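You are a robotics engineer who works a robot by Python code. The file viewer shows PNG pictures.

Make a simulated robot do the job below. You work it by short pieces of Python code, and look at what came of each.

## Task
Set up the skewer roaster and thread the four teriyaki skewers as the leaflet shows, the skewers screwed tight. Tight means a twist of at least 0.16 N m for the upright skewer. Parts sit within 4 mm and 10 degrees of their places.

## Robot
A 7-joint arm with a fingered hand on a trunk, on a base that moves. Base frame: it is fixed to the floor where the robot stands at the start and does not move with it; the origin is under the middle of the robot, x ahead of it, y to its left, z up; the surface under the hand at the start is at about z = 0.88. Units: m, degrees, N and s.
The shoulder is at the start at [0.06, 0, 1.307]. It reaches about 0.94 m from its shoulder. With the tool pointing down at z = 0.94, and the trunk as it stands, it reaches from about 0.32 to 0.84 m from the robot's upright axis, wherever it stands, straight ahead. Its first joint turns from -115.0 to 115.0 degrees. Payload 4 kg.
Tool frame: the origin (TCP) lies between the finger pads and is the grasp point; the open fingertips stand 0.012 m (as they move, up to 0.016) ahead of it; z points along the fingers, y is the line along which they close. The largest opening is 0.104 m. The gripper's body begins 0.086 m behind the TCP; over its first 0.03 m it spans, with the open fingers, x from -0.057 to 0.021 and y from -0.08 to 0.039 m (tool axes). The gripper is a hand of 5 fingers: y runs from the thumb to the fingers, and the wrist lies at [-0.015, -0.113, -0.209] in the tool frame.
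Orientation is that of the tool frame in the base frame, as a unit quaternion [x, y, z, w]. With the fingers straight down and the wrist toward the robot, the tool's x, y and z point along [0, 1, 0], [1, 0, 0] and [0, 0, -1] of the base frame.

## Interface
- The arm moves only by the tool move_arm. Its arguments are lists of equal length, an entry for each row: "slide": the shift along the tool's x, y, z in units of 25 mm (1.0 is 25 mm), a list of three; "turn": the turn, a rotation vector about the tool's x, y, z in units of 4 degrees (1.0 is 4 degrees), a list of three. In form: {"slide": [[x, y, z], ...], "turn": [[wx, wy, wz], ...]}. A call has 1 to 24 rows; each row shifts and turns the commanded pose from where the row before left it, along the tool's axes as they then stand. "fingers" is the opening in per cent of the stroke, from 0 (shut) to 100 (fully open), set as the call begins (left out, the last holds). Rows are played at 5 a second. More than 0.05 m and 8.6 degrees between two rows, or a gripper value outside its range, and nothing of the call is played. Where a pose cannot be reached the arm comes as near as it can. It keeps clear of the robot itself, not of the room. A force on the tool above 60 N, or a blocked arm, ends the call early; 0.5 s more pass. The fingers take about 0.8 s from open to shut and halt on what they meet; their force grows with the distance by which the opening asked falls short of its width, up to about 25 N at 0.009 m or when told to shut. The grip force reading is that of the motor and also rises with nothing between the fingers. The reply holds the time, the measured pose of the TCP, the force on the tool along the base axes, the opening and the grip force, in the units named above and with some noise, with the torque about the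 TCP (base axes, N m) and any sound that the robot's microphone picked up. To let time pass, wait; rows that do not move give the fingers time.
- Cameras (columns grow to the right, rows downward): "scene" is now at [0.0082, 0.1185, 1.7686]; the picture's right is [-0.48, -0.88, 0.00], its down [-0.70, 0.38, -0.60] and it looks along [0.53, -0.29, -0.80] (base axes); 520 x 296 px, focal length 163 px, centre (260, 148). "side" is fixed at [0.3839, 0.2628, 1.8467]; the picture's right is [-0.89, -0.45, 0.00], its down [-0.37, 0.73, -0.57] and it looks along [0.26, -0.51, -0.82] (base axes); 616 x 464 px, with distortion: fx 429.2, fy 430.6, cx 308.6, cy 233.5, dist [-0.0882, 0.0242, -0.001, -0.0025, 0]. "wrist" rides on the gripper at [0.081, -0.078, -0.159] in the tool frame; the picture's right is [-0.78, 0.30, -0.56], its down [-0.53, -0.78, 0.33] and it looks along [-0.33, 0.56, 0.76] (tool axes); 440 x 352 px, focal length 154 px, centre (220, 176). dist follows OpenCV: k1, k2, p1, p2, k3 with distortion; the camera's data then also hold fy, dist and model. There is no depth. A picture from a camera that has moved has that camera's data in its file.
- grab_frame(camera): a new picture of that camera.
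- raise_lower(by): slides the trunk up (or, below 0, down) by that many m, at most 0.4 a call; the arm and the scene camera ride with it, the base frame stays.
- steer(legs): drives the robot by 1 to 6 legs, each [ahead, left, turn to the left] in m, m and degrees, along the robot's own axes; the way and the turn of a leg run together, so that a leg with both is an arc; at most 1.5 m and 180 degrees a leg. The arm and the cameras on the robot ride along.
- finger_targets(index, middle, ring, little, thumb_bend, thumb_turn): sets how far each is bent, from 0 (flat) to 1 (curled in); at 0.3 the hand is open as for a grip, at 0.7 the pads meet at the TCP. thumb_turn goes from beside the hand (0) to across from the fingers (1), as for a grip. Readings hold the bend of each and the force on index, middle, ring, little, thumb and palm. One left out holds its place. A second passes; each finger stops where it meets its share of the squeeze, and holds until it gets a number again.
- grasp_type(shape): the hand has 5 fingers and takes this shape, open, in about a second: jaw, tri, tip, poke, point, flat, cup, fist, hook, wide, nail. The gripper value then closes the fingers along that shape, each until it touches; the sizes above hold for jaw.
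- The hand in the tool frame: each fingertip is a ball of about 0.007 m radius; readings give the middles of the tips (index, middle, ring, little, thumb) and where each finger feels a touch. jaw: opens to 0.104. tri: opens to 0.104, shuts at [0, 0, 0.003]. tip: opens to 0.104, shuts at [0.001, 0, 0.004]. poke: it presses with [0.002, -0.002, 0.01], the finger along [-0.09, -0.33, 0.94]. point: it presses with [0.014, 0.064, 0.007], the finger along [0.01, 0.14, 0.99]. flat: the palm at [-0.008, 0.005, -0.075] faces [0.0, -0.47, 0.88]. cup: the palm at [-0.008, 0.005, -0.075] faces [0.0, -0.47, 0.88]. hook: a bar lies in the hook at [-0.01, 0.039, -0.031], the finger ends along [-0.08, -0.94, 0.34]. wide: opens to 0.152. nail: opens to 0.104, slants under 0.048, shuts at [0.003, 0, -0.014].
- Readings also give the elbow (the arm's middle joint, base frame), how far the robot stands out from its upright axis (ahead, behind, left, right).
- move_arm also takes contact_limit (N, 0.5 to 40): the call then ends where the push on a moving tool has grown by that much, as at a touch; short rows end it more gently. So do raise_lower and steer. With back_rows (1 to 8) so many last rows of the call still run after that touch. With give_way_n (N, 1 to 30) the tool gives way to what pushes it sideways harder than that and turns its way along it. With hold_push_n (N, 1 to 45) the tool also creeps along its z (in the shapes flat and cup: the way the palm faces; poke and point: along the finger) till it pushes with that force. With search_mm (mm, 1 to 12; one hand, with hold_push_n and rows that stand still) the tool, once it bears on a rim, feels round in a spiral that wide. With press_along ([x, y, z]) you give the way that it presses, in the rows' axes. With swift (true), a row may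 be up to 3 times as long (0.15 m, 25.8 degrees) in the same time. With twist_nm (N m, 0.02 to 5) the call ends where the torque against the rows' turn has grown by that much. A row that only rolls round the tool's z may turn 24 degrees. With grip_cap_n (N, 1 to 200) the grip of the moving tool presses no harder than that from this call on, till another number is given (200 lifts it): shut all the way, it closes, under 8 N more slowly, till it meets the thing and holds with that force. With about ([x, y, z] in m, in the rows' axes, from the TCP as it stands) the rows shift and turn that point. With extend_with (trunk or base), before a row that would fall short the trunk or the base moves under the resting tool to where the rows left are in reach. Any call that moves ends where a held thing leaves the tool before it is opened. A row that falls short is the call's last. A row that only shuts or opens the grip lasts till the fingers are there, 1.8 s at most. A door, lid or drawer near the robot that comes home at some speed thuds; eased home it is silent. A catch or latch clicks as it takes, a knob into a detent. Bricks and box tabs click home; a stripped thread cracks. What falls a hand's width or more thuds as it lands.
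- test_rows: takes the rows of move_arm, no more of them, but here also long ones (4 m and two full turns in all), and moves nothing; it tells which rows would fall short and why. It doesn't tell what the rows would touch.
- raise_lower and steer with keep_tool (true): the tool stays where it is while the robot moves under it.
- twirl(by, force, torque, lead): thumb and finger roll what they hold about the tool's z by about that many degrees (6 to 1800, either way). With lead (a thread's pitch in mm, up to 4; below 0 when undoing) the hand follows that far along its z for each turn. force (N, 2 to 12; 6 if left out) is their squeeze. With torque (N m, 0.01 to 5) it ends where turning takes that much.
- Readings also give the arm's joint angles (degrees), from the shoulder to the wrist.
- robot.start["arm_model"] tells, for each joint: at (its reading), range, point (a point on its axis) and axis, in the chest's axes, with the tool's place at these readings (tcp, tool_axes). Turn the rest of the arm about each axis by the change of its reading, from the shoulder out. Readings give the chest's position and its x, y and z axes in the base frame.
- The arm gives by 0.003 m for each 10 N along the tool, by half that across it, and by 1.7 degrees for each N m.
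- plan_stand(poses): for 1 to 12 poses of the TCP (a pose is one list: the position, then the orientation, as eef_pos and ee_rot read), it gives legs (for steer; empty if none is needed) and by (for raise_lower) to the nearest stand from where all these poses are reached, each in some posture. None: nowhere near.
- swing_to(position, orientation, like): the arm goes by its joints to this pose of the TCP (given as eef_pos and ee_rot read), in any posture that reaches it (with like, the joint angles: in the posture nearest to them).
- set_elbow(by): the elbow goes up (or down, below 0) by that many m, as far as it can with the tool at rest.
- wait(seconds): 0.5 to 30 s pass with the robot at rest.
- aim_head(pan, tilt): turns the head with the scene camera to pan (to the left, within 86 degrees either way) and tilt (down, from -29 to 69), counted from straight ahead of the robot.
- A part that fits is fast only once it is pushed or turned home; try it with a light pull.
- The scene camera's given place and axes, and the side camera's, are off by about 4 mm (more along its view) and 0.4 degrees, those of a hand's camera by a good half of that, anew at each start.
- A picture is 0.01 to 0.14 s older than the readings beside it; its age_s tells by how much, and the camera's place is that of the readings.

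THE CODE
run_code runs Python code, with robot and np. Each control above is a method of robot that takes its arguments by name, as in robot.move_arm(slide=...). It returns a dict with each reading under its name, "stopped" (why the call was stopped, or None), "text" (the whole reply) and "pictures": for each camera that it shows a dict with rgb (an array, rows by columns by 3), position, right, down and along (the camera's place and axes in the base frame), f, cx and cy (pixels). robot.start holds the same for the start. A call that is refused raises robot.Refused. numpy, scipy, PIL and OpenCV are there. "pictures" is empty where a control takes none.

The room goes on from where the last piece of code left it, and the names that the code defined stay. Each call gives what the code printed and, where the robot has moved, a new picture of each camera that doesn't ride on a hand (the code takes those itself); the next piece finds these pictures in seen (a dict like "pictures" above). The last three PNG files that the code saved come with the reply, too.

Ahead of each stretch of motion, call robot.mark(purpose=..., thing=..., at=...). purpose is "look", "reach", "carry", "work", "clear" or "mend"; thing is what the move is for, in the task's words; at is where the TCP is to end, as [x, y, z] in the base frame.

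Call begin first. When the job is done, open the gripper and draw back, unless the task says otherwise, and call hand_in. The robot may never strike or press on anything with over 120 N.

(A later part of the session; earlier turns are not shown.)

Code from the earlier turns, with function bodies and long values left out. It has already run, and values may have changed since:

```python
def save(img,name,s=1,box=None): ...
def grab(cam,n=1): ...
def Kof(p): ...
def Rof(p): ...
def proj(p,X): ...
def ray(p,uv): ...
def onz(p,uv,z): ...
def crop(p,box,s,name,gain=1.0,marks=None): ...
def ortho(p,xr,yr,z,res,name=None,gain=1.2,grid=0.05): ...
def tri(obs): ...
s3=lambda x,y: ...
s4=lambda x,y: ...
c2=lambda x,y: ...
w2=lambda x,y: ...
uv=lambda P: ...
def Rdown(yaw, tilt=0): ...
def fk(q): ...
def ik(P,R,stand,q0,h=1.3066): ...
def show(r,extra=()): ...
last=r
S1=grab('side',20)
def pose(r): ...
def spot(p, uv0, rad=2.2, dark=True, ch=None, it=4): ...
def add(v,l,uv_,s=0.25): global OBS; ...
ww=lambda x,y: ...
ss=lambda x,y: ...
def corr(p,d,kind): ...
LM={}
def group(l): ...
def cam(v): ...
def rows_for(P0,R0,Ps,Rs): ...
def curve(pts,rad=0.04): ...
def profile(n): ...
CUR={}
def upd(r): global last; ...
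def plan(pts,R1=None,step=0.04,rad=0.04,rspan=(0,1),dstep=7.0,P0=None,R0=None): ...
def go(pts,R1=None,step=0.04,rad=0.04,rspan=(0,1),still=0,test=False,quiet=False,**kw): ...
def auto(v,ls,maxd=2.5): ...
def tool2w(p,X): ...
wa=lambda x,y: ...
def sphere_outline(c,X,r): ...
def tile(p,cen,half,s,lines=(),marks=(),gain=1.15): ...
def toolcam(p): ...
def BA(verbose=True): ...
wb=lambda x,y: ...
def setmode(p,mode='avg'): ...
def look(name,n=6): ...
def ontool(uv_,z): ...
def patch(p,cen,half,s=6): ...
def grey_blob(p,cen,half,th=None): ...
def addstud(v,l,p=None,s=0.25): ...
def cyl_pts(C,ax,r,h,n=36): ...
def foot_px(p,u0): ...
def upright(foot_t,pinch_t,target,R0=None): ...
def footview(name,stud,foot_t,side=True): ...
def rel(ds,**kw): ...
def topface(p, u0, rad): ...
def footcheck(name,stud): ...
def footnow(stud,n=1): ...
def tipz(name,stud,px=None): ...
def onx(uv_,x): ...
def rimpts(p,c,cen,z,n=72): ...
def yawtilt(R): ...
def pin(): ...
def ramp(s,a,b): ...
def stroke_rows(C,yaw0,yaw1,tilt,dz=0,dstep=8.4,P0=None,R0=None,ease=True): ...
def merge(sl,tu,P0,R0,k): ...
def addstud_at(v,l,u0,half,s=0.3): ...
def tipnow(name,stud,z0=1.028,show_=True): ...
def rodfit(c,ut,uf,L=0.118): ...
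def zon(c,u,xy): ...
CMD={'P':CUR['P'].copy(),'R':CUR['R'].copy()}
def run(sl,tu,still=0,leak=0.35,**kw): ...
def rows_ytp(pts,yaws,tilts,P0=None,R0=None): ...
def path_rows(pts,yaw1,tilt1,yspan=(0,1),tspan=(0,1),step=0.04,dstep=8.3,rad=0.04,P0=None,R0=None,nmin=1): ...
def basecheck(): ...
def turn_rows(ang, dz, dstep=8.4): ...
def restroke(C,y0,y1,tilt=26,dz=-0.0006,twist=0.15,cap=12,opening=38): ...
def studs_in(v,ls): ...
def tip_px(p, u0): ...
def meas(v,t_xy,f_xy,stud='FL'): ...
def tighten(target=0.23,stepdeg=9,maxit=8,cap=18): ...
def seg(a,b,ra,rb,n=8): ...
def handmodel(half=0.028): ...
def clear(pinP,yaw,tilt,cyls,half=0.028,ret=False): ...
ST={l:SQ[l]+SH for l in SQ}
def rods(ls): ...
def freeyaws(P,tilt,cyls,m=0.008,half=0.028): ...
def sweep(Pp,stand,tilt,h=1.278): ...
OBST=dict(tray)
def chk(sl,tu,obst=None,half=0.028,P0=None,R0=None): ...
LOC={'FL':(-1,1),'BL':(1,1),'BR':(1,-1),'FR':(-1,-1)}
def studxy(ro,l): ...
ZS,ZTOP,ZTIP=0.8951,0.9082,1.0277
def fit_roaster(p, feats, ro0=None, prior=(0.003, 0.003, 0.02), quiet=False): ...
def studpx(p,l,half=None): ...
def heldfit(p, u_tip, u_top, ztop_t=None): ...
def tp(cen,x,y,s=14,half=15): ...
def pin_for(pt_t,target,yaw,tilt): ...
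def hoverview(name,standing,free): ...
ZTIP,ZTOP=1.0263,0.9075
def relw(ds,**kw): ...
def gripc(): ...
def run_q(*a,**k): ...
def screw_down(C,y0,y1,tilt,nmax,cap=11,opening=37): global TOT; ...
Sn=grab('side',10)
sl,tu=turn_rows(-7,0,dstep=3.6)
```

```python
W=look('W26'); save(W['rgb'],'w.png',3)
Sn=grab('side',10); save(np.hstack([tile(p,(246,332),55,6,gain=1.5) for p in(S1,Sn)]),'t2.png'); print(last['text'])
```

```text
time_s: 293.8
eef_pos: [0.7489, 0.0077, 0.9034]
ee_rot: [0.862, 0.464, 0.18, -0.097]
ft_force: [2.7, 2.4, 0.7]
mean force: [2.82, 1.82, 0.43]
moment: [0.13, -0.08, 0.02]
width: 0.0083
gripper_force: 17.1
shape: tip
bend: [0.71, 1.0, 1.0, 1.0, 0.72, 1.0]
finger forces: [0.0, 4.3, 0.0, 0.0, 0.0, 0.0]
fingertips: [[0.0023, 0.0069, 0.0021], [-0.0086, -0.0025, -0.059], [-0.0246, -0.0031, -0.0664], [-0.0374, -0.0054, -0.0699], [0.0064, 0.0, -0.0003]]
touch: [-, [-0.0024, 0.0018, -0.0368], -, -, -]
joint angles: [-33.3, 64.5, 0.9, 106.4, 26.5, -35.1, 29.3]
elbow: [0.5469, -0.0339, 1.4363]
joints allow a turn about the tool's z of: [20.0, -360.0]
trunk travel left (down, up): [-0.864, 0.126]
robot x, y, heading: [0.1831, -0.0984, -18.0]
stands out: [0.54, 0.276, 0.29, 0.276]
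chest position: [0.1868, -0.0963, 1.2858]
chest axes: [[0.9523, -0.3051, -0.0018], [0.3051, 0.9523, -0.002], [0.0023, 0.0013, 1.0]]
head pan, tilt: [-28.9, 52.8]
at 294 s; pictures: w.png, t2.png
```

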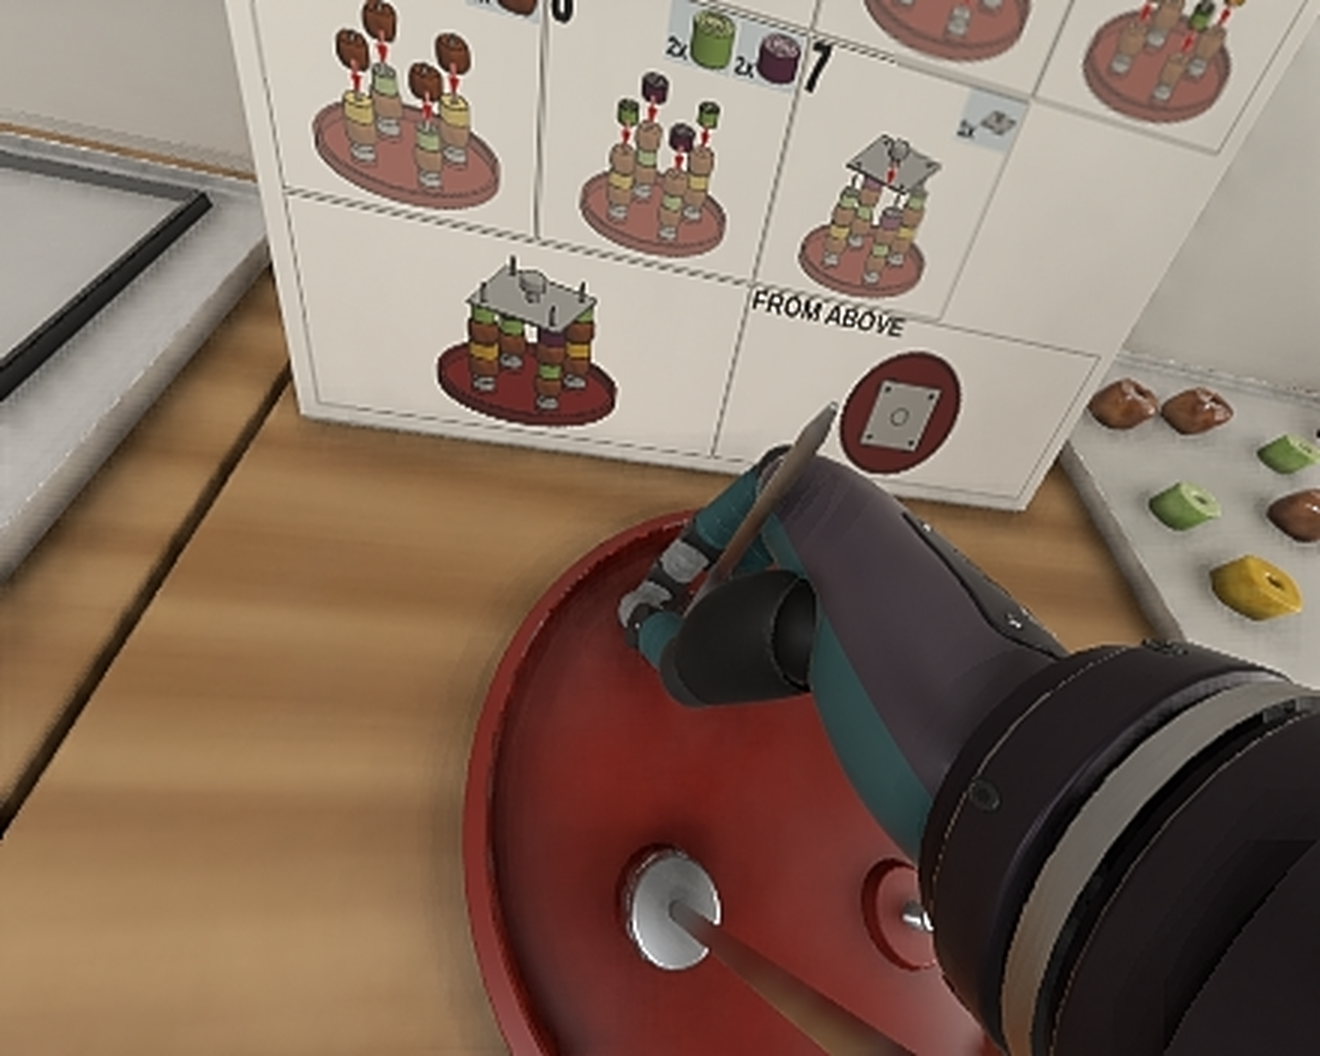

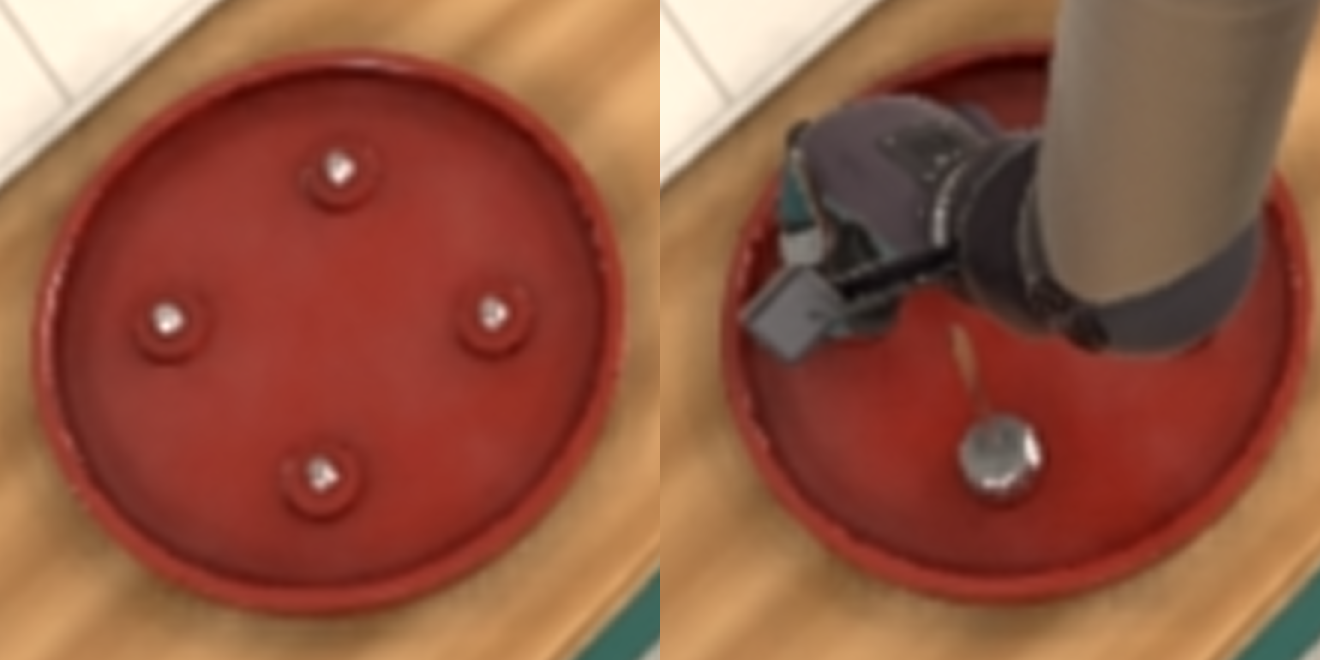

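```python
feats=[('FL',ZTOP,np.array([674/3,908/3]),0.7),('FR',ZS,np.array([917/3,917/3]),1.0),('BL',ZTIP,np.array([836/3,402/3]),0.7)]
x=fit_roaster(W,feats,prior=(0.03,0.03,0.2)); RO=x[:3]
def setro(x):
    global RO
    RO=np.array(x[:3])
    for l in LOC: ST[l]=np.r_[studxy(RO,l),ZS]
    OBST.update(rods([l for l in LOC if l in OBST]))
setro(x); print({l:ST[l][:2] for l in ST}, 'BL in tool',CUR['R'].T@(np.r_[ST['BL'][:2],0.9]-CUR['P']))
robot.mark(purpose='mend',thing='skewer',at=[ST['BL'][0],ST['BL'][1],0.902])
r=run([[0,0,0]],[[0,0,0]],fingers=38,leak=1)
C=np.r_[ST['BL'][:2],0.8998]
sl,tu,_,_=path_rows([C],30,23,step=0.005,yspan=(0.1,1)); o=chk(sl,tu)
assert o[0][0]>2
r=run(sl,tu)
W=look('W27'); c=cam(W)
pts=[proj(c,np.r_[ST['BL'][:2],ZTIP])[0],proj(c,np.r_[ST['BL'][:2],ZTOP])[0],proj(c,np.r_[ST['FL'][:2],ZTIP])[0],proj(c,np.r_[ST['FL'][:2],ZTOP])[0],proj(c,ST['FR'])[0],proj(c,ST['BR'])[0]]
save(np.vstack([np.hstack([tile(W,u,15,14,marks=[u],gain=1.3) for u in pts[i:i+3]]) for i in range(0,len(pts),3)]),'t.png')
```

```text
roaster [ 0.6844 -0.0325 -0.3511  0.0003] deg -20.12 res [-0.3 -0.4  0.8  0.  -0.2  0.4 -0.3 -0.2 -0.2  0.4]
{'FL': array([0.6576, 0.0252]), 'FR': array([ 0.6267, -0.0593]), 'BL': array([ 0.7421, -0.0057]), 'BR': array([ 0.7112, -0.0902])} BL in tool [-0.0151  0.0017 -0.0029]
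t 295.0 n 1 pin [0.7466 0.005  0.8995] e [-4.4 -2.4  1. ] yaw/tilt [-33.5  23.4] F [-2.9, -2.9, 0.3] [-0.65, -0.21, 1.06] M [0.09, -0.04, -0.02] w 0.041 g 0.1
    ff [0.0, 3.8, 0.0, 0.1, 0.0, 0.0] touch [[-0.0031, 0.0025, -0.0267]] tips [0.0, 0.0273, 0.0031] [-0.0005, -0.0275, 0.0025]
   clear mm [(4.1, 'FL', 0), (28.9, 'FLf', 2), (46.5, 'leaflet', 10), (211.6, 'L1', 9)]
t 297.9 n 11 pin [ 0.7421 -0.003   0.9003] e [-0.1  2.8  0.5] yaw/tilt [30.  22.8] F [-0.2, 0.9, 0.3]  M [0.0, 0.02, -0.01] w 0.0402 g 0.0
at 298 s; pictures: scene, side, t.png
```

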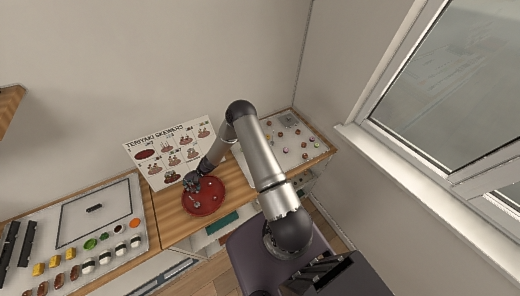

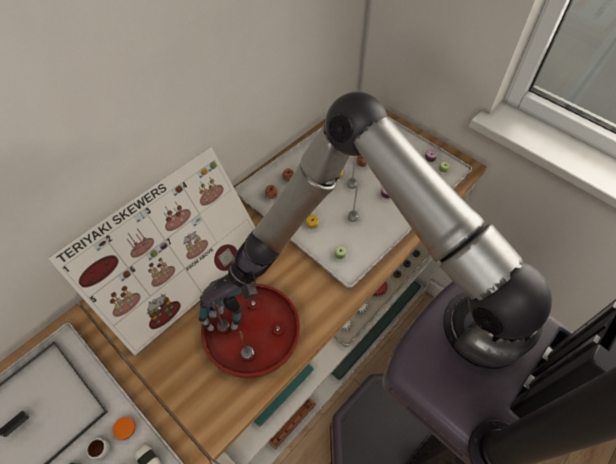

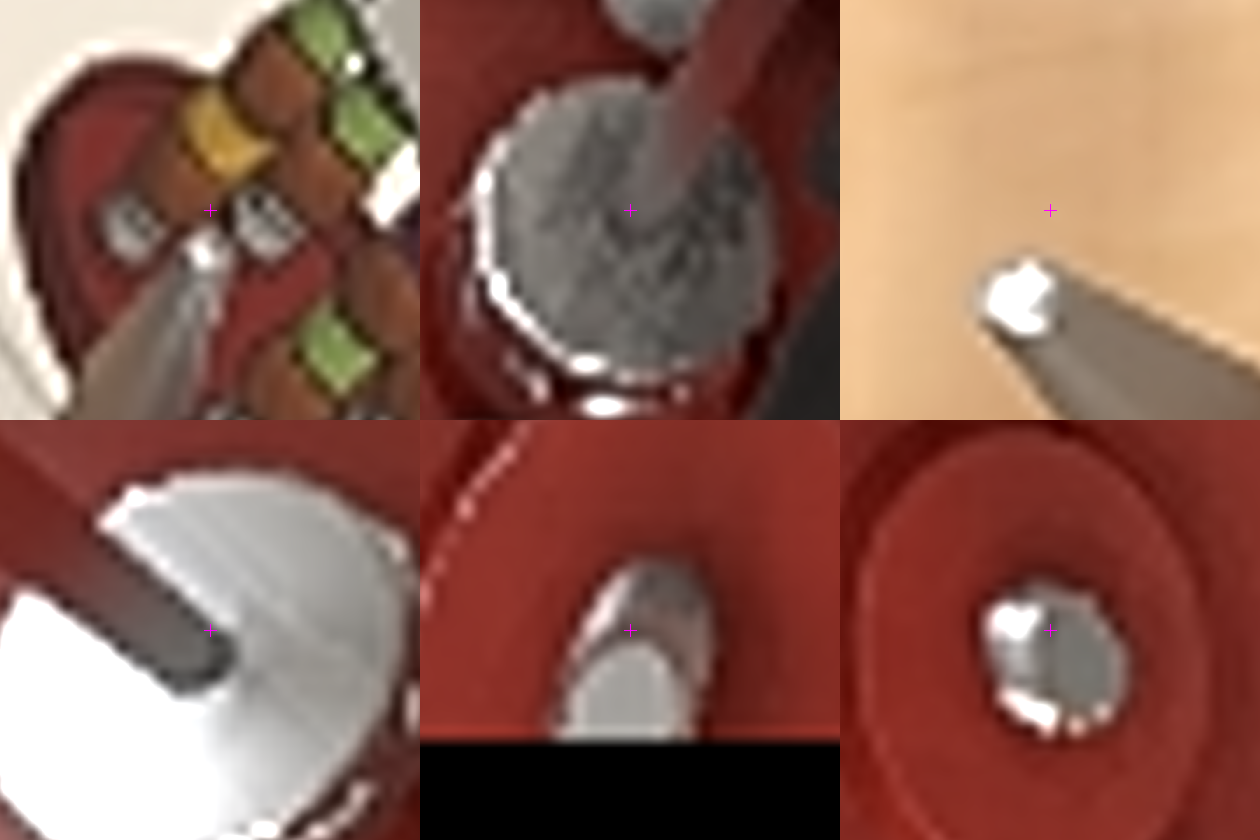

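```python
feats=[('BL',ZTIP,tp(pts[0],209,230),0.6),('BL',ZTOP,tp(pts[1],208,228),0.3),('FL',ZTIP,tp(pts[2],165,290),1.5),('FL',ZTOP,tp(pts[3],192,240),0.6),('BR',ZS,tp(pts[5],217,238),0.4)]
x=fit_roaster(W,feats,prior=(0.01,0.01,0.1)); setro(x); print({l:ST[l][:2] for l in ST})
C=np.r_[ST['BL'][:2],0.8998]; d=C-pin(); print(d)
r=relw([d],leak=1)
r=run([[0,0,0]],[[0,0,0]],fingers=0,grip_cap_n=14,leak=1)
```

```text
roaster [ 0.6832 -0.0339 -0.3451  0.0002] deg -19.77 res [ 0.3  0.7 -0.2  0.  -0.7 -0.6  0.9  0.3 -0.2 -0.4 -0.1 -0.1  0.1  0.2]
{'FL': array([0.6561, 0.0236]), 'FR': array([ 0.6257, -0.0611]), 'BL': array([ 0.7408, -0.0068]), 'BR': array([ 0.7103, -0.0915])}
[-0.0013 -0.0038 -0.0005]
t 298.6 n 1 pin [ 0.7427 -0.0071  0.8986] e [ 1.8  1.5 -0.8] yaw/tilt [30.  22.8] F [0.0, 0.0, 0.1]  M [0.02, 0.0, -0.02] w 0.0402 g 0.0
t 300.3 n 1 pin [ 0.7427 -0.0069  0.8982] e [ 0.   0.2 -0.4] yaw/tilt [30.  22.8] F [0.7, -0.7, 0.6] [0.6, 0.3, 0.16] M [0.02, -0.02, -0.01] w 0.0226 g 14.3
    ff [13.2, 0.0, 0.0, 0.1, 12.4, 0.0] touch [[0.0011, 0.014, 0.004], [-0.0001, -0.0131, 0.0029]] tips [0.0002, 0.0178, 0.0045] [0.0001, -0.0183, 0.0028]
at 300 s; pictures: scene, side
```

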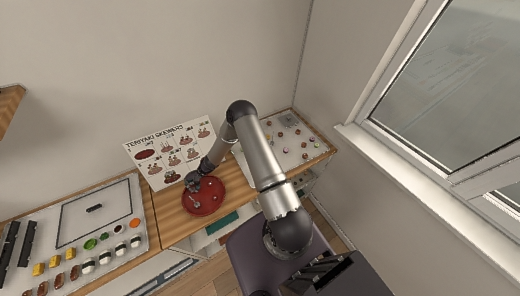

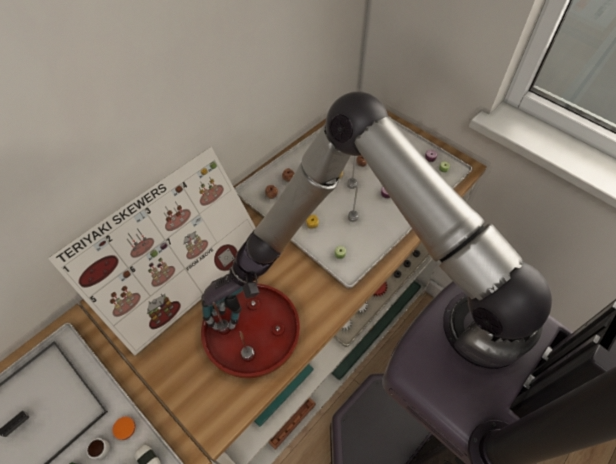

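```python
def tighten(target=0.24,stepdeg=5,maxit=6,cap=15):
    for i in range(maxit):
        sl,tu=turn_rows(-stepdeg,0,dstep=3.1)
        r=run(sl,tu,twist_nm=max(0.1,target+0.08-max(last['moment'][2],0)),grip_cap_n=cap,leak=0)
        t=r.get('touch') or [None]*5
        if t[0] is None or t[4] is None or abs(t[0][0]+t[4][0])/2>0.0022 or np.hypot(*r['ft_force'][:2])>5: print('drift'); break
        if r['moment'][2]>=target or r['stopped']: break
    return r
r=tighten()
```

```text
t 301.3 n 2 pin [ 0.7427 -0.007   0.8988] e [ 0.  -0.1  0.6] yaw/tilt [25.5 22.8] F [-0.4, 2.4, -0.4]  M [0.01, 0.04, 0.1] w 0.0209 g 14.3
    ff [14.8, 0.0, 0.1, 0.0, 14.4, 0.1] touch [[-0.0004, 0.0144, 0.0041], [-0.0012, -0.0127, 0.0028]] tips [0.0002, 0.0178, 0.0045] [-0.001, -0.0175, 0.0026]
t 302.4 n 2 pin [ 0.7425 -0.0067  0.8989] e [-0.2  0.2  0.7] yaw/tilt [20.3 22.6] F [0.0, 3.3, 0.5]  M [0.03, 0.05, 0.16] w 0.0207 g 15.5
    ff [16.1, 0.0, 0.1, 0.0, 14.7, 0.0] touch [[-0.0014, 0.0141, 0.0039], [-0.0019, -0.013, 0.0022]] tips [0.0002, 0.0178, 0.0045] [-0.0036, -0.0183, 0.0037]
t 303.4 n 2 pin [ 0.7421 -0.0062  0.8985] e [-0.6  0.7  0.3] yaw/tilt [15.4 22.8] F [1.7, 2.0, 0.1]  M [-0.01, 0.01, 0.21] w 0.0207 g 14.9
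    ff [17.2, 0.1, 0.0, 0.0, 15.0, 0.0] touch [[-0.0015, 0.0134, 0.0046], [-0.0016, -0.0132, 0.0027]] tips [0.0002, 0.0178, 0.0045] [-0.0027, -0.0181, 0.0022]
t 304.4 n 2 pin [ 0.7418 -0.011   0.8973] e [-0.9 -4.1 -0.9] yaw/tilt [10.2 22.4] F [0.8, -3.5, -0.5]  M [0.01, -0.05, 0.11] w 0.021 g 14.6
    ff [12.4, 0.0, 0.1, 0.1, 14.4, 0.1] touch [[0.001, 0.0129, 0.0039], [0.0017, -0.012, 0.0036]] tips [0.0001, 0.017, 0.0039] [-0.0001, -0.0185, 0.0023]
t 305.3 n 2 pin [ 0.7417 -0.0109  0.8972] e [-1.1 -4.  -1. ] yaw/tilt [ 5.4 22.5] F [0.4, -5.0, 1.2]  M [0.01, 0.0, 0.15] w 0.0204 g 14.4
    ff [13.3, 0.0, 0.0, 0.0, 16.0, 0.0] touch [[-0.0004, 0.0128, 0.0038], [0.0007, -0.0131, 0.003]] tips [0.0001, 0.017, 0.0039] [-0.0001, -0.0185, 0.0023]
drift
at 305 s; pictures: scene, side
```

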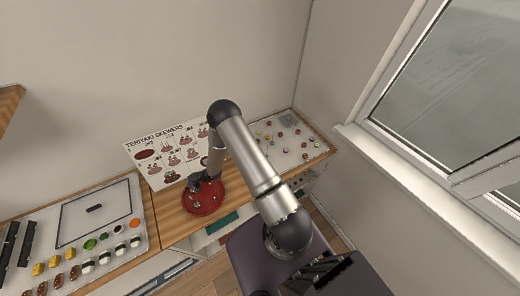

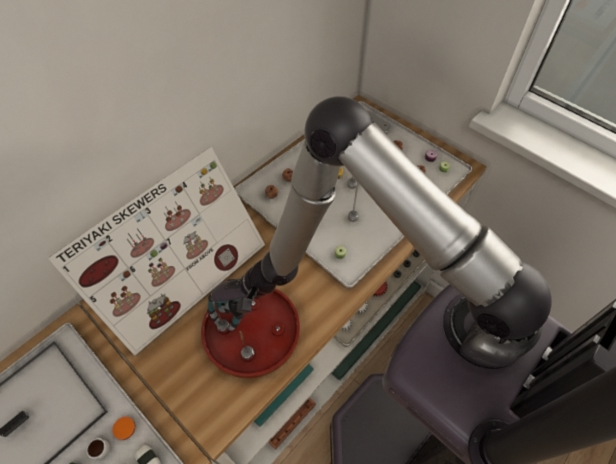

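```python
def tighten(target=0.24,stepdeg=5,maxit=6,cap=15):
    for i in range(maxit):
        sl,tu=turn_rows(-stepdeg,0,dstep=3.1)
        r=run(sl,tu,twist_nm=max(0.1,target+0.08-max(last['moment'][2],0)),grip_cap_n=cap,leak=0)
        t=r.get('touch') or [None]*5
        if t[0] is None or t[4] is None or abs(t[0][0]+t[4][0])/2>0.0022 or np.hypot(*r['ft_force'][:2])>7.5: print('drift'); break
        if r['moment'][2]>=target or r['stopped']: break
    return r
r=tighten(maxit=3)
W=look('W28'); c=cam(W)
def roview(W,standing,free):
    c=cam(W); items=[]
    for l in standing: items+=[(l,ZTIP),(l,ZTOP)]
    items+=[(l,ZS) for l in free]
    pts=[proj(c,np.r_[ST[l][:2],z])[0] for l,z in items]; P=pts+[pts[-1]]*((-len(pts))%3)
    save(np.vstack([np.hstack([tile(W,u,15,14,marks=[u],gain=1.3) for u in P[i:i+3]]) for i in range(0,len(P),3)]),'t.png'); print(items); return items,pts
items,pts=roview(W,['BL','FL'],['FR','BR'])
```

```text
t 306.2 n 2 pin [ 0.7417 -0.0113  0.8974] e [-1.1 -4.3 -0.8] yaw/tilt [ 0.3 22.3] F [-2.8, -4.2, 0.8]  M [-0.01, -0.04, 0.16] w 0.0203 g 15.2
    ff [12.6, 0.0, 0.0, 0.1, 17.5, 0.0] touch [[0.0001, 0.0133, 0.0034], [0.0013, -0.0132, 0.0034]] tips [0.0001, 0.017, 0.0039] [-0.0013, -0.0183, 0.0022]
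t 307.2 n 2 pin [ 0.7428 -0.0121  0.8984] e [-0.1 -5.1  0.2] yaw/tilt [-4.8 22.4] F [-1.8, -5.0, -0.3]  M [-0.02, -0.03, 0.05] w 0.0199 g 15.5
    ff [10.0, 0.0, 0.1, 0.0, 13.3, 0.0] touch [[0.0026, 0.0111, 0.0041], [0.0025, -0.013, 0.0025]] tips [0.0002, 0.0147, 0.0033] [0.0006, -0.017, 0.0024]
drift
[('BL', 1.0263), ('BL', 0.9075), ('FL', 1.0263), ('FL', 0.9075), ('FR', 0.8951), ('BR', 0.8951)]
at 307 s; pictures: scene, side, t.png
```

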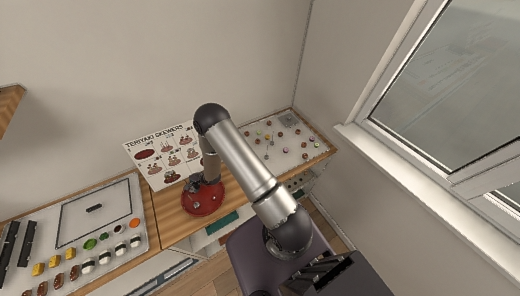

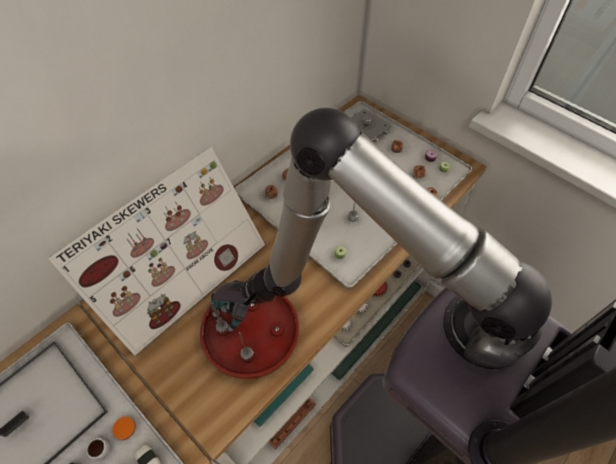

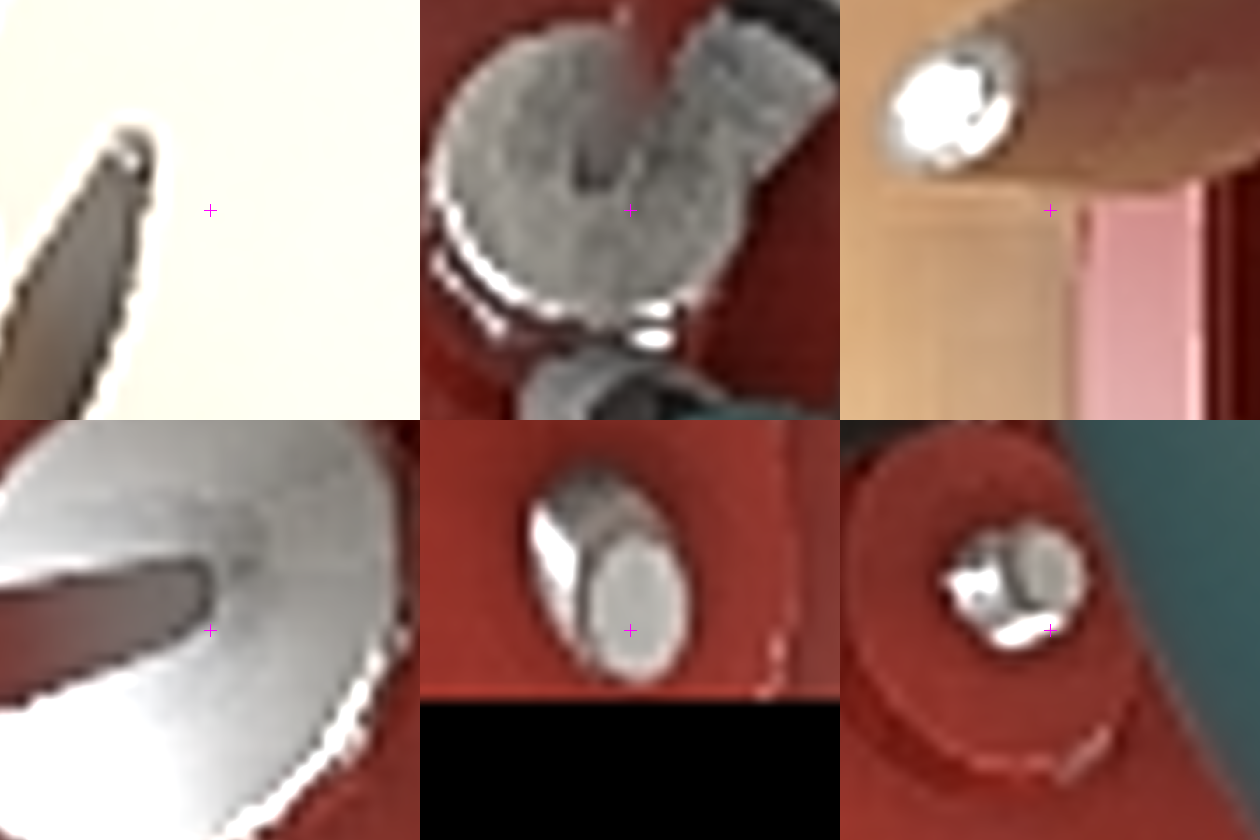

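```python
feats=[('BL',ZTIP,tp(pts[0],138,128),0.6),('BL',ZTOP,tp(pts[1],172,175),0.4),('FL',ZTOP,tp(pts[3],185,170),0.8),('FR',ZS,tp(pts[4],190,152),0.8),('BR',ZS,tp(pts[5],177,167),0.4)]
x=fit_roaster(W,feats,prior=(0.01,0.01,0.1)); setro(x); print({l:ST[l][:2] for l in ST})
r=run([[0,0,0]],[[0,0,0]],fingers=36,leak=1)
C=np.r_[ST['BL'][:2],0.8998]
sl,tu,_,_=path_rows([C],30,23,step=0.005); r=run(sl,tu,leak=1)
W=look('W29'); items,pts=roview(W,['BL','FL'],['FR','BR'])
```

```text
roaster [ 0.6854 -0.0309 -0.334   0.0008] deg -19.14 res [-0.3  0.8  0.7 -0.1 -0.7  0.1 -0.5 -0.1  0.4 -0.7  0.2  0.3  0.1  1.2]
{'FL': array([0.6576, 0.0263]), 'FR': array([ 0.6281, -0.0587]), 'BL': array([ 0.7426, -0.0032]), 'BR': array([ 0.7131, -0.0882])}
t 309.7 n 1 pin [ 0.7415 -0.0116  0.8968] e [-1.4 -4.6 -1.4] yaw/tilt [-4.8 22.4] F [-0.4, -0.3, 0.2] [-0.1, -1.93, -0.3] M [0.0, -0.01, 0.02] w 0.0377 g 0.0
t 312.2 n 6 pin [0.7448 0.0015 0.9018] e [2.1 4.7 2. ] yaw/tilt [30.1 23.2] F [0.3, 1.0, 0.3]  M [-0.01, 0.0, 0.0] w 0.0376 g 0.1
[('BL', 1.0263), ('BL', 0.9075), ('FL', 1.0263), ('FL', 0.9075), ('FR', 0.8951), ('BR', 0.8951)]
at 312 s; pictures: scene, side, t.png
```

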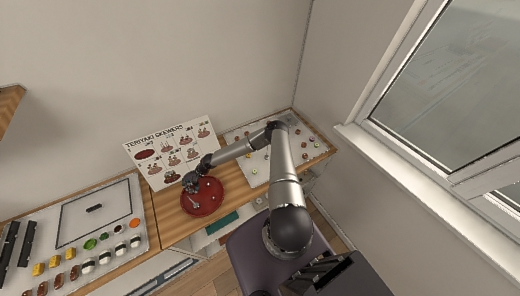

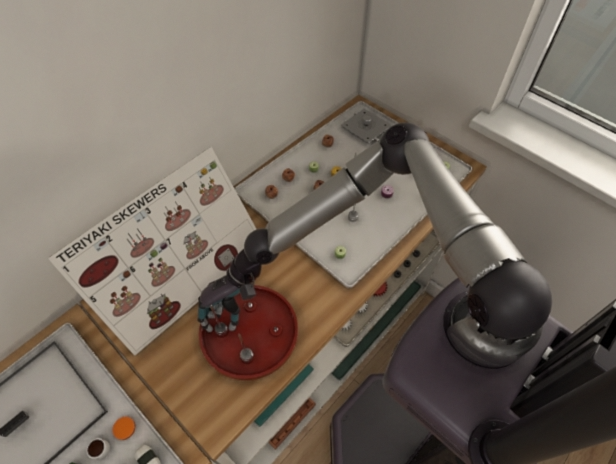

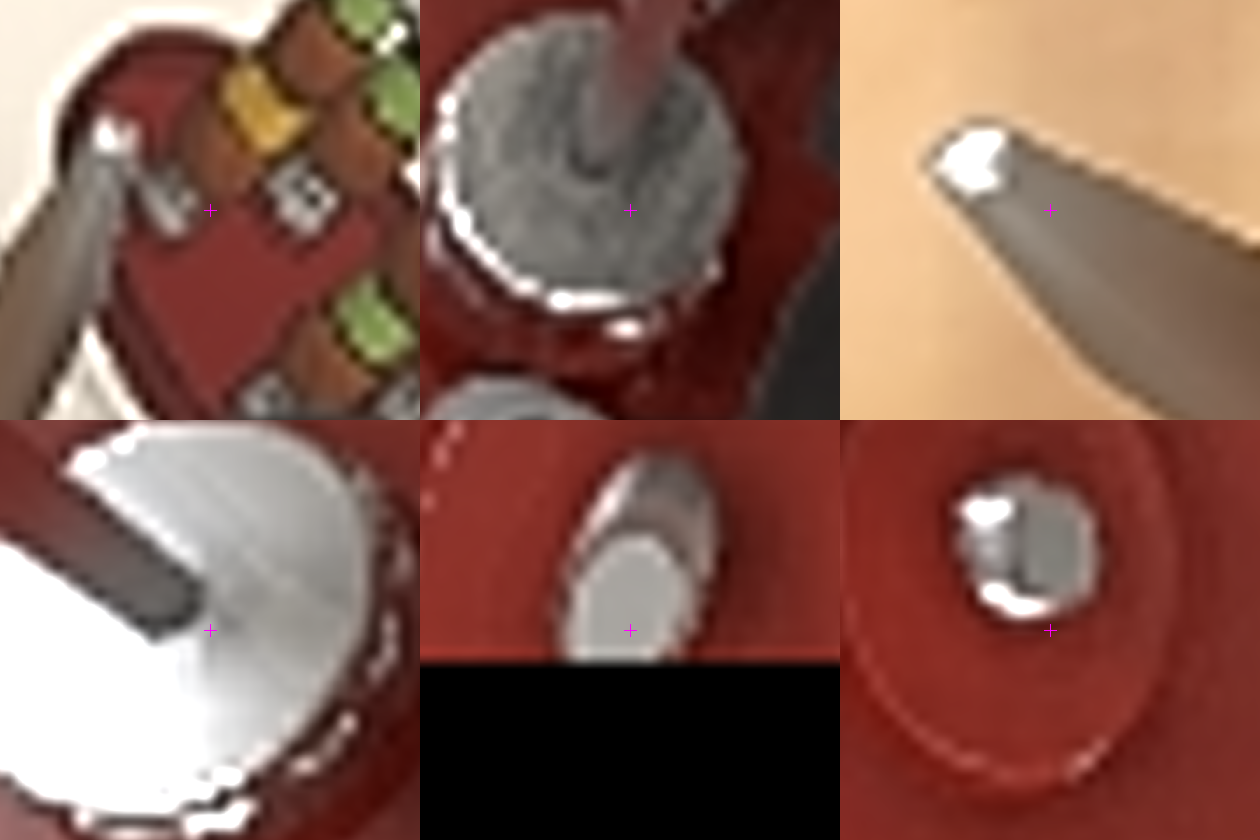

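```python
feats=[('BL',ZTIP,tp(pts[0],118,116),0.6),('BL',ZTOP,tp(pts[1],172,160),0.4),('FL',ZTOP,tp(pts[3],168,188),0.8),('BR',ZS,tp(pts[5],188,126),0.4),('FL',ZTIP,tp(pts[2],118,150),1.5)]
x=fit_roaster(W,feats,prior=(0.01,0.01,0.1)); setro(x); print({l:ST[l][:2] for l in ST})
C=np.r_[ST['BL'][:2],0.9003]; d=C-pin(); print(d)
r=relw([d],leak=0)
print('off in tool',CUR['R'].T@(C-pin()))
```

```text
roaster [ 0.6862 -0.0272 -0.3039  0.0004] deg -17.41 res [-0.2  0.5 -0.5  0.2  0.7 -0.3  0.3 -0.1 -0.2 -0.5  0.1  0.4  0.3  0.6]
{'FL': array([0.6567, 0.0292]), 'FR': array([ 0.6298, -0.0567]), 'BL': array([0.7426, 0.0022]), 'BR': array([ 0.7157, -0.0837])}
[-0.0021  0.0007 -0.0015]
t 312.8 n 1 pin [0.7441 0.002  0.8987] e [ 1.4 -0.2 -1.6] yaw/tilt [29.9 23.2] F [0.2, 0.1, -0.3]  M [0.04, -0.01, 0.04] w 0.0376 g 0.0
off in tool [ 0.0014 -0.0012 -0.0011]
at 313 s; pictures: scene, side
```

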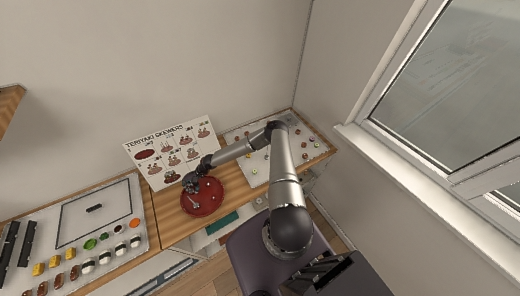

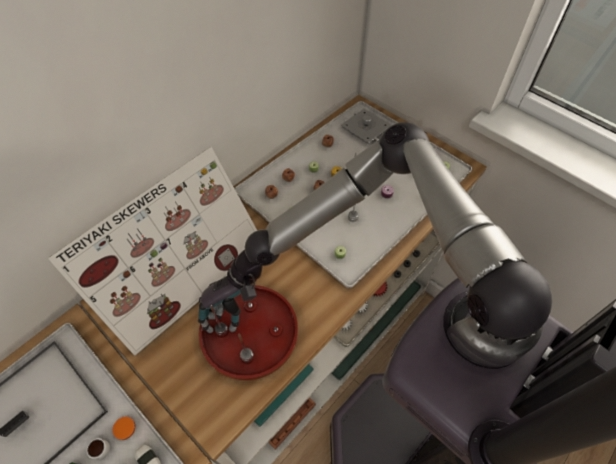

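```python
r=run([[0,0,0]],[[0,0,0]],fingers=0,grip_cap_n=23,leak=0)
t=r['touch']; assert abs(t[0][0]+t[4][0])/2<0.002
sl,tu=turn_rows(-16,0,dstep=3.1)
r=run(sl,tu,twist_nm=0.26,leak=0)
```

```text
t 314.5 n 1 pin [0.7441 0.0024 0.8986] e [ 1.4  0.2 -1.7] yaw/tilt [29.9 23.2] F [1.3, 0.6, 0.4] [1.01, 0.59, 0.19] M [0.03, 0.0, -0.01] w 0.0202 g 22.7
    ff [22.6, 0.0, 0.0, 0.0, 20.7, 0.0] touch [[0.0006, 0.0128, 0.0046], [-0.0013, -0.0145, 0.002]] tips [-0.0006, 0.0173, 0.0043] [-0.0001, -0.0187, 0.0018]
t 316.5 n 7 pin [0.7412 0.004  0.9   ] e [-1.5  1.8 -0.4] yaw/tilt [14.5 23.4] F [1.4, 2.0, 2.4]  M [0.01, 0.07, 0.2] w 0.0208 g 22.6
    ff [25.4, 0.1, 0.1, 0.0, 23.6, 0.1] touch [[0.0004, 0.0144, 0.0042], [-0.0038, -0.0126, 0.002]] tips [0.0016, 0.0181, 0.0042] [-0.0037, -0.017, 0.0026]
at 316 s; pictures: scene, side
```

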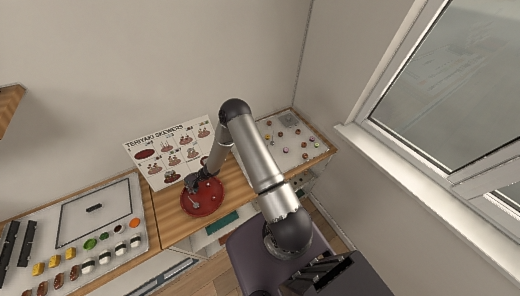

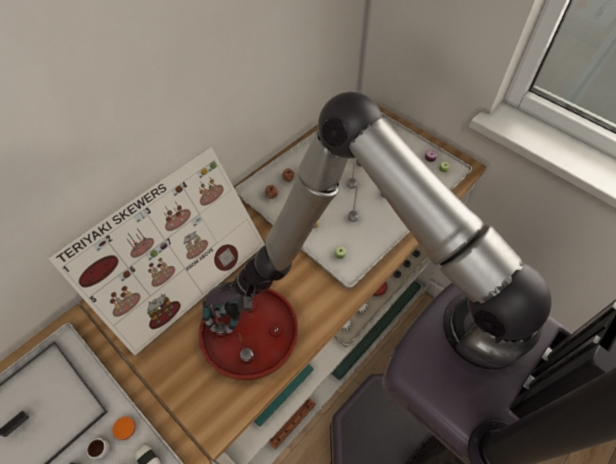

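```python
sl,tu=turn_rows(-6,0,dstep=3.1)
r=run(sl,tu,twist_nm=0.12,leak=0)
```

```text
t 317.5 n 2 pin [0.7438 0.0023 0.9002] e [ 1.   0.1 -0.1] yaw/tilt [ 8.6 23.1] F [-1.7, 0.6, 0.1]  M [-0.02, 0.08, 0.32] w 0.0209 g 23.2
    ff [23.9, 0.0, 0.0, 0.0, 25.0, 0.1] touch [[0.0013, 0.0142, 0.0043], [-0.0006, -0.0137, 0.0034]] tips [0.0016, 0.0171, 0.0039] [-0.0025, -0.0181, 0.0028]
at 317 s; pictures: scene, side
```

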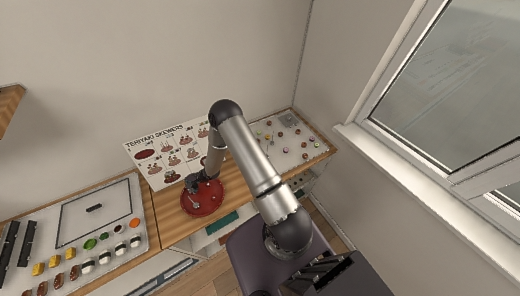

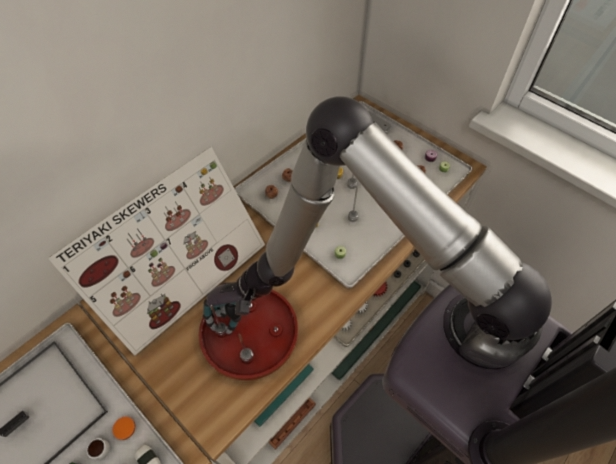

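```python
robot.mark(purpose='clear',thing='skewer',at=[0.742,-0.01,0.96])
r=run([[0,0,0]],[[0,0,0]],fingers=37,leak=0.3)
OBST.update(rods(['FL','BL']))
S2p=np.r_[(LM['S2f'][:2]+LM['S2t'][:2])/2,0.8945]
ob={n:v for n,v in OBST.items() if n[:2]!='S2'}
for y in(-40,-25,-10,0,10,20): print(y,clear(S2p,y,23,ob,0.026))
print('BR',freeyaws(np.r_[ST['BR'][:2],0.899],23,rods(['FL','BL']),0.015),'FR',freeyaws(np.r_[ST['FR'][:2],0.899],23,rods(['FL','BL','BR']),0.015))
print('FR',freeyaws(np.r_[ST['FR'][:2],0.899],23,rods(['FL','BL']),0.015),'BR',freeyaws(np.r_[ST['BR'][:2],0.899],23,rods(['FL','BL','FR']),0.015))
```

```text
t 319.4 n 1 pin [0.7443 0.0022 0.9004] e [ 1.5 -0.   0.1] yaw/tilt [ 8.1 23.1] F [0.8, 0.0, 0.0] [-0.33, -0.04, 0.11] M [0.03, -0.01, -0.03] w 0.0372 g 0.0
-40 (np.float64(0.04737818728006915), 'O1')
-25 (np.float64(0.0444989286986848), 'S4')
-10 (np.float64(0.028817297336770596), 'S4')
0 (np.float64(0.022790387299174673), 'S4')
10 (np.float64(0.023109267855920913), 'S4')
20 (np.float64(0.021657216732868786), 'S4')
BR [(-80, 115)] FR [(-120, 25)]
FR [(-120, 115)] BR [(-30, 115)]
at 319 s; pictures: scene, side
```

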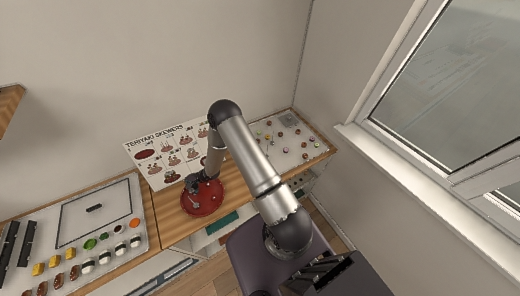

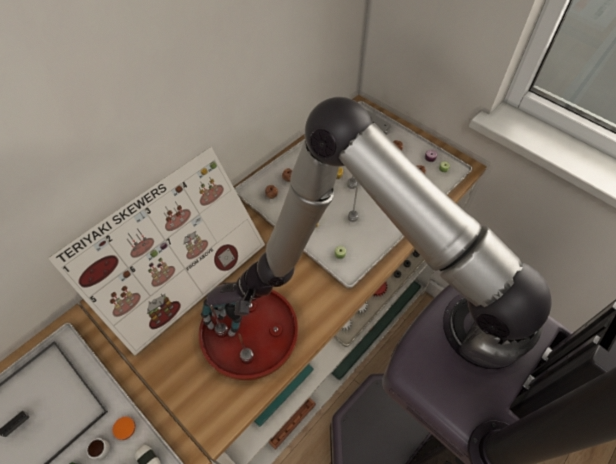

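```python
robot.mark(purpose='reach',thing='skewer',at=[S2p[0],S2p[1],0.897])
P=pin()
sl,tu,_,_=path_rows([P+[0.002,-0.008,0.05],[0.70,-0.13,1.06],np.r_[S2p[:2],1.06],np.r_[S2p[:2],0.922]],0,23,yspan=(0.2,0.7),step=0.042); o=chk(sl,tu)
assert o[0][0]>1.5
r=run(sl,tu); print(r['elbow'])
def pickview(name,k):
    W=look(name); c=cam(W); pts=[proj(c,np.r_[LM[k+'t'][:2],1.019])[0],proj(c,np.r_[LM[k+'f'][:2],0.8995])[0]]
    save(np.hstack([tile(W,u,15,14,marks=[u],gain=1.2) for u in pts]+[tile(W,(220,176),140,1.5,gain=1.1)]),'t.png'); return W,pts
W,pts=pickview('W30','S2')
```

```text
clear mm [(4.3, 'BLf', 0), (8.3, 'S2', 17), (9.5, 'BL', 0), (17.6, 'S2f', 17)]
t 324.3 n 18 pin [ 0.5985 -0.4467  0.9236] e [-0.9  0.1  1.6] yaw/tilt [-0.3 23.1] F [0.2, 0.3, 0.2]  M [0.01, 0.01, 0.01] w 0.0372 g 0.1
[0.1661, -0.4563, 1.2311]
at 324 s; pictures: scene, side, t.png
```

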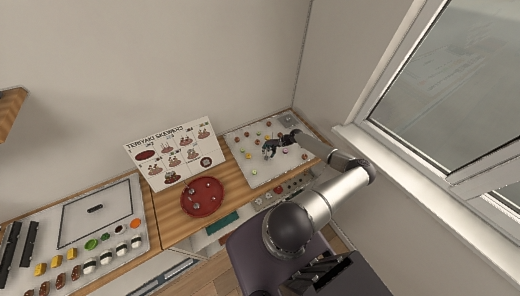

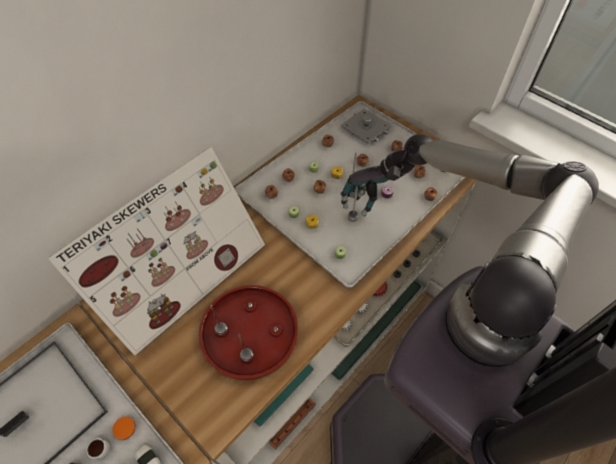

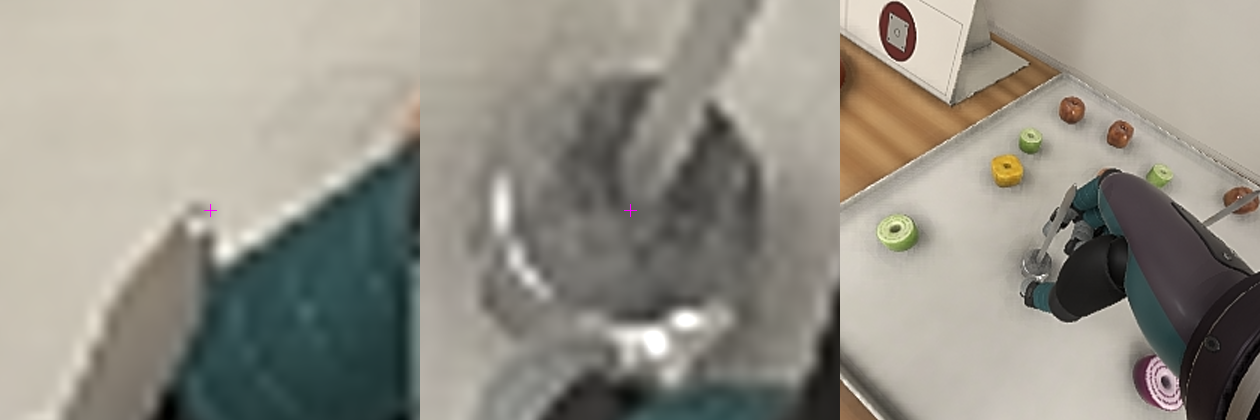

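```python
c=cam(W); X,res=rodfit(c,tp(pts[0],205,203),tp(pts[1],212,203),0.1195); print(X,res)
G=np.r_[X[:2],0.8947]
sl,tu,_,_=path_rows([G],0,23,step=0.011); r=run(sl,tu,leak=0.3)
r=run([[0,0,0]],[[0,0,0]],fingers=0,grip_cap_n=12,leak=0.1); zg=pin()[2]
assert min(r['finger forces'][0],r['finger forces'][4])>2
for k in('S2','S2f'): OBST.pop(k)
robot.mark(purpose='carry',thing='skewer',at=[ST['BR'][0],ST['BR'][1],0.91])
T=np.r_[ST['BR'][:2],0.9195]
sl,tu,_,_=path_rows([G+[0,0.003,0.055],[0.69,-0.2,0.95],T+[0,0,0.03],T],100,23,yspan=(0.22,0.88),step=0.035,rad=0.03); o=chk(sl,tu); print(len(sl))
assert o[0][0]>8
r=run(sl,tu,still=1 if len(sl)<24 else 0)
top_t=np.array([0.0028,0,-0.002]); ax_t=np.array([0.39,0,-0.92])
def hoverview(name,standing,free):
    W=look(name); c=cam(W); tc=toolcam(W); items=[]
    for l in standing: items+=[(l,ZTIP),(l,ZTOP)]
    items+=[(l,ZS) for l in free]
    pts=[proj(c,np.r_[ST[l][:2],z])[0] for l,z in items]; hp=[proj(tc,top_t+0.1195*ax_t)[0],proj(tc,top_t)[0]]
    P=hp+pts; P=P+[P[-1]]*((-len(P))%3)
    save(np.vstack([np.hstack([tile(W,u,15,14,marks=[u],gain=1.3) for u in P[i:i+3]]) for i in range(0,len(P),3)]),'t.png'); print(items); return W,hp,items,pts
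W,hp,items,pts=hoverview('W31',['FL','BL'],['FR'])
```

```text
[ 0.5997 -0.4466  1.0195] [ 0.2  0.1 -0.2 -0.1]
t 325.5 n 4 pin [ 0.5995 -0.4467  0.895 ] e [-0.2 -0.1  0.3] yaw/tilt [-0.3 23.1] F [0.8, -0.3, 0.5]  M [0.0, -0.01, 0.01] w 0.0372 g 0.1
t 327.2 n 1 pin [ 0.5995 -0.4466  0.8947] e [-0.1  0.  -0.1] yaw/tilt [-0.3 23.1] F [-0.1, 0.0, -0.3] [0.26, -0.24, 0.06] M [0.0, -0.01, 0.01] w 0.0192 g 11.6
    ff [12.3, 0.1, 0.0, 0.0, 12.1, 0.0] touch [[-0.0002, 0.0118, 0.0046], [-0.0001, -0.0153, 0.0025]] tips [0.0001, 0.0165, 0.0036] [0.0, -0.0212, 0.0035]
   clear mm [(23.0, 'S4', 0), (27.9, 'leaflet', 19), (31.5, 'BL', 19), (38.4, 'S4f', 0)]
20
t 332.4 n 21 pin [ 0.7157 -0.0819  0.9191] e [ 0.   1.8 -0.4] yaw/tilt [100.3  23. ] F [0.8, -0.4, -0.6]  M [0.0, 0.0, -0.03] w 0.0198 g 11.9
    ff [11.8, 0.0, 0.1, 0.0, 11.9, 0.1] touch [[-0.0012, 0.0129, 0.0035], [0.0009, -0.0141, 0.0029]] tips [-0.0006, 0.0173, 0.0048] [0.0016, -0.0198, 0.0031]
[('FL', 1.0263), ('FL', 0.9075), ('BL', 1.0263), ('BL', 0.9075), ('FR', 0.8951)]
at 332 s; pictures: scene, side, t.png
```

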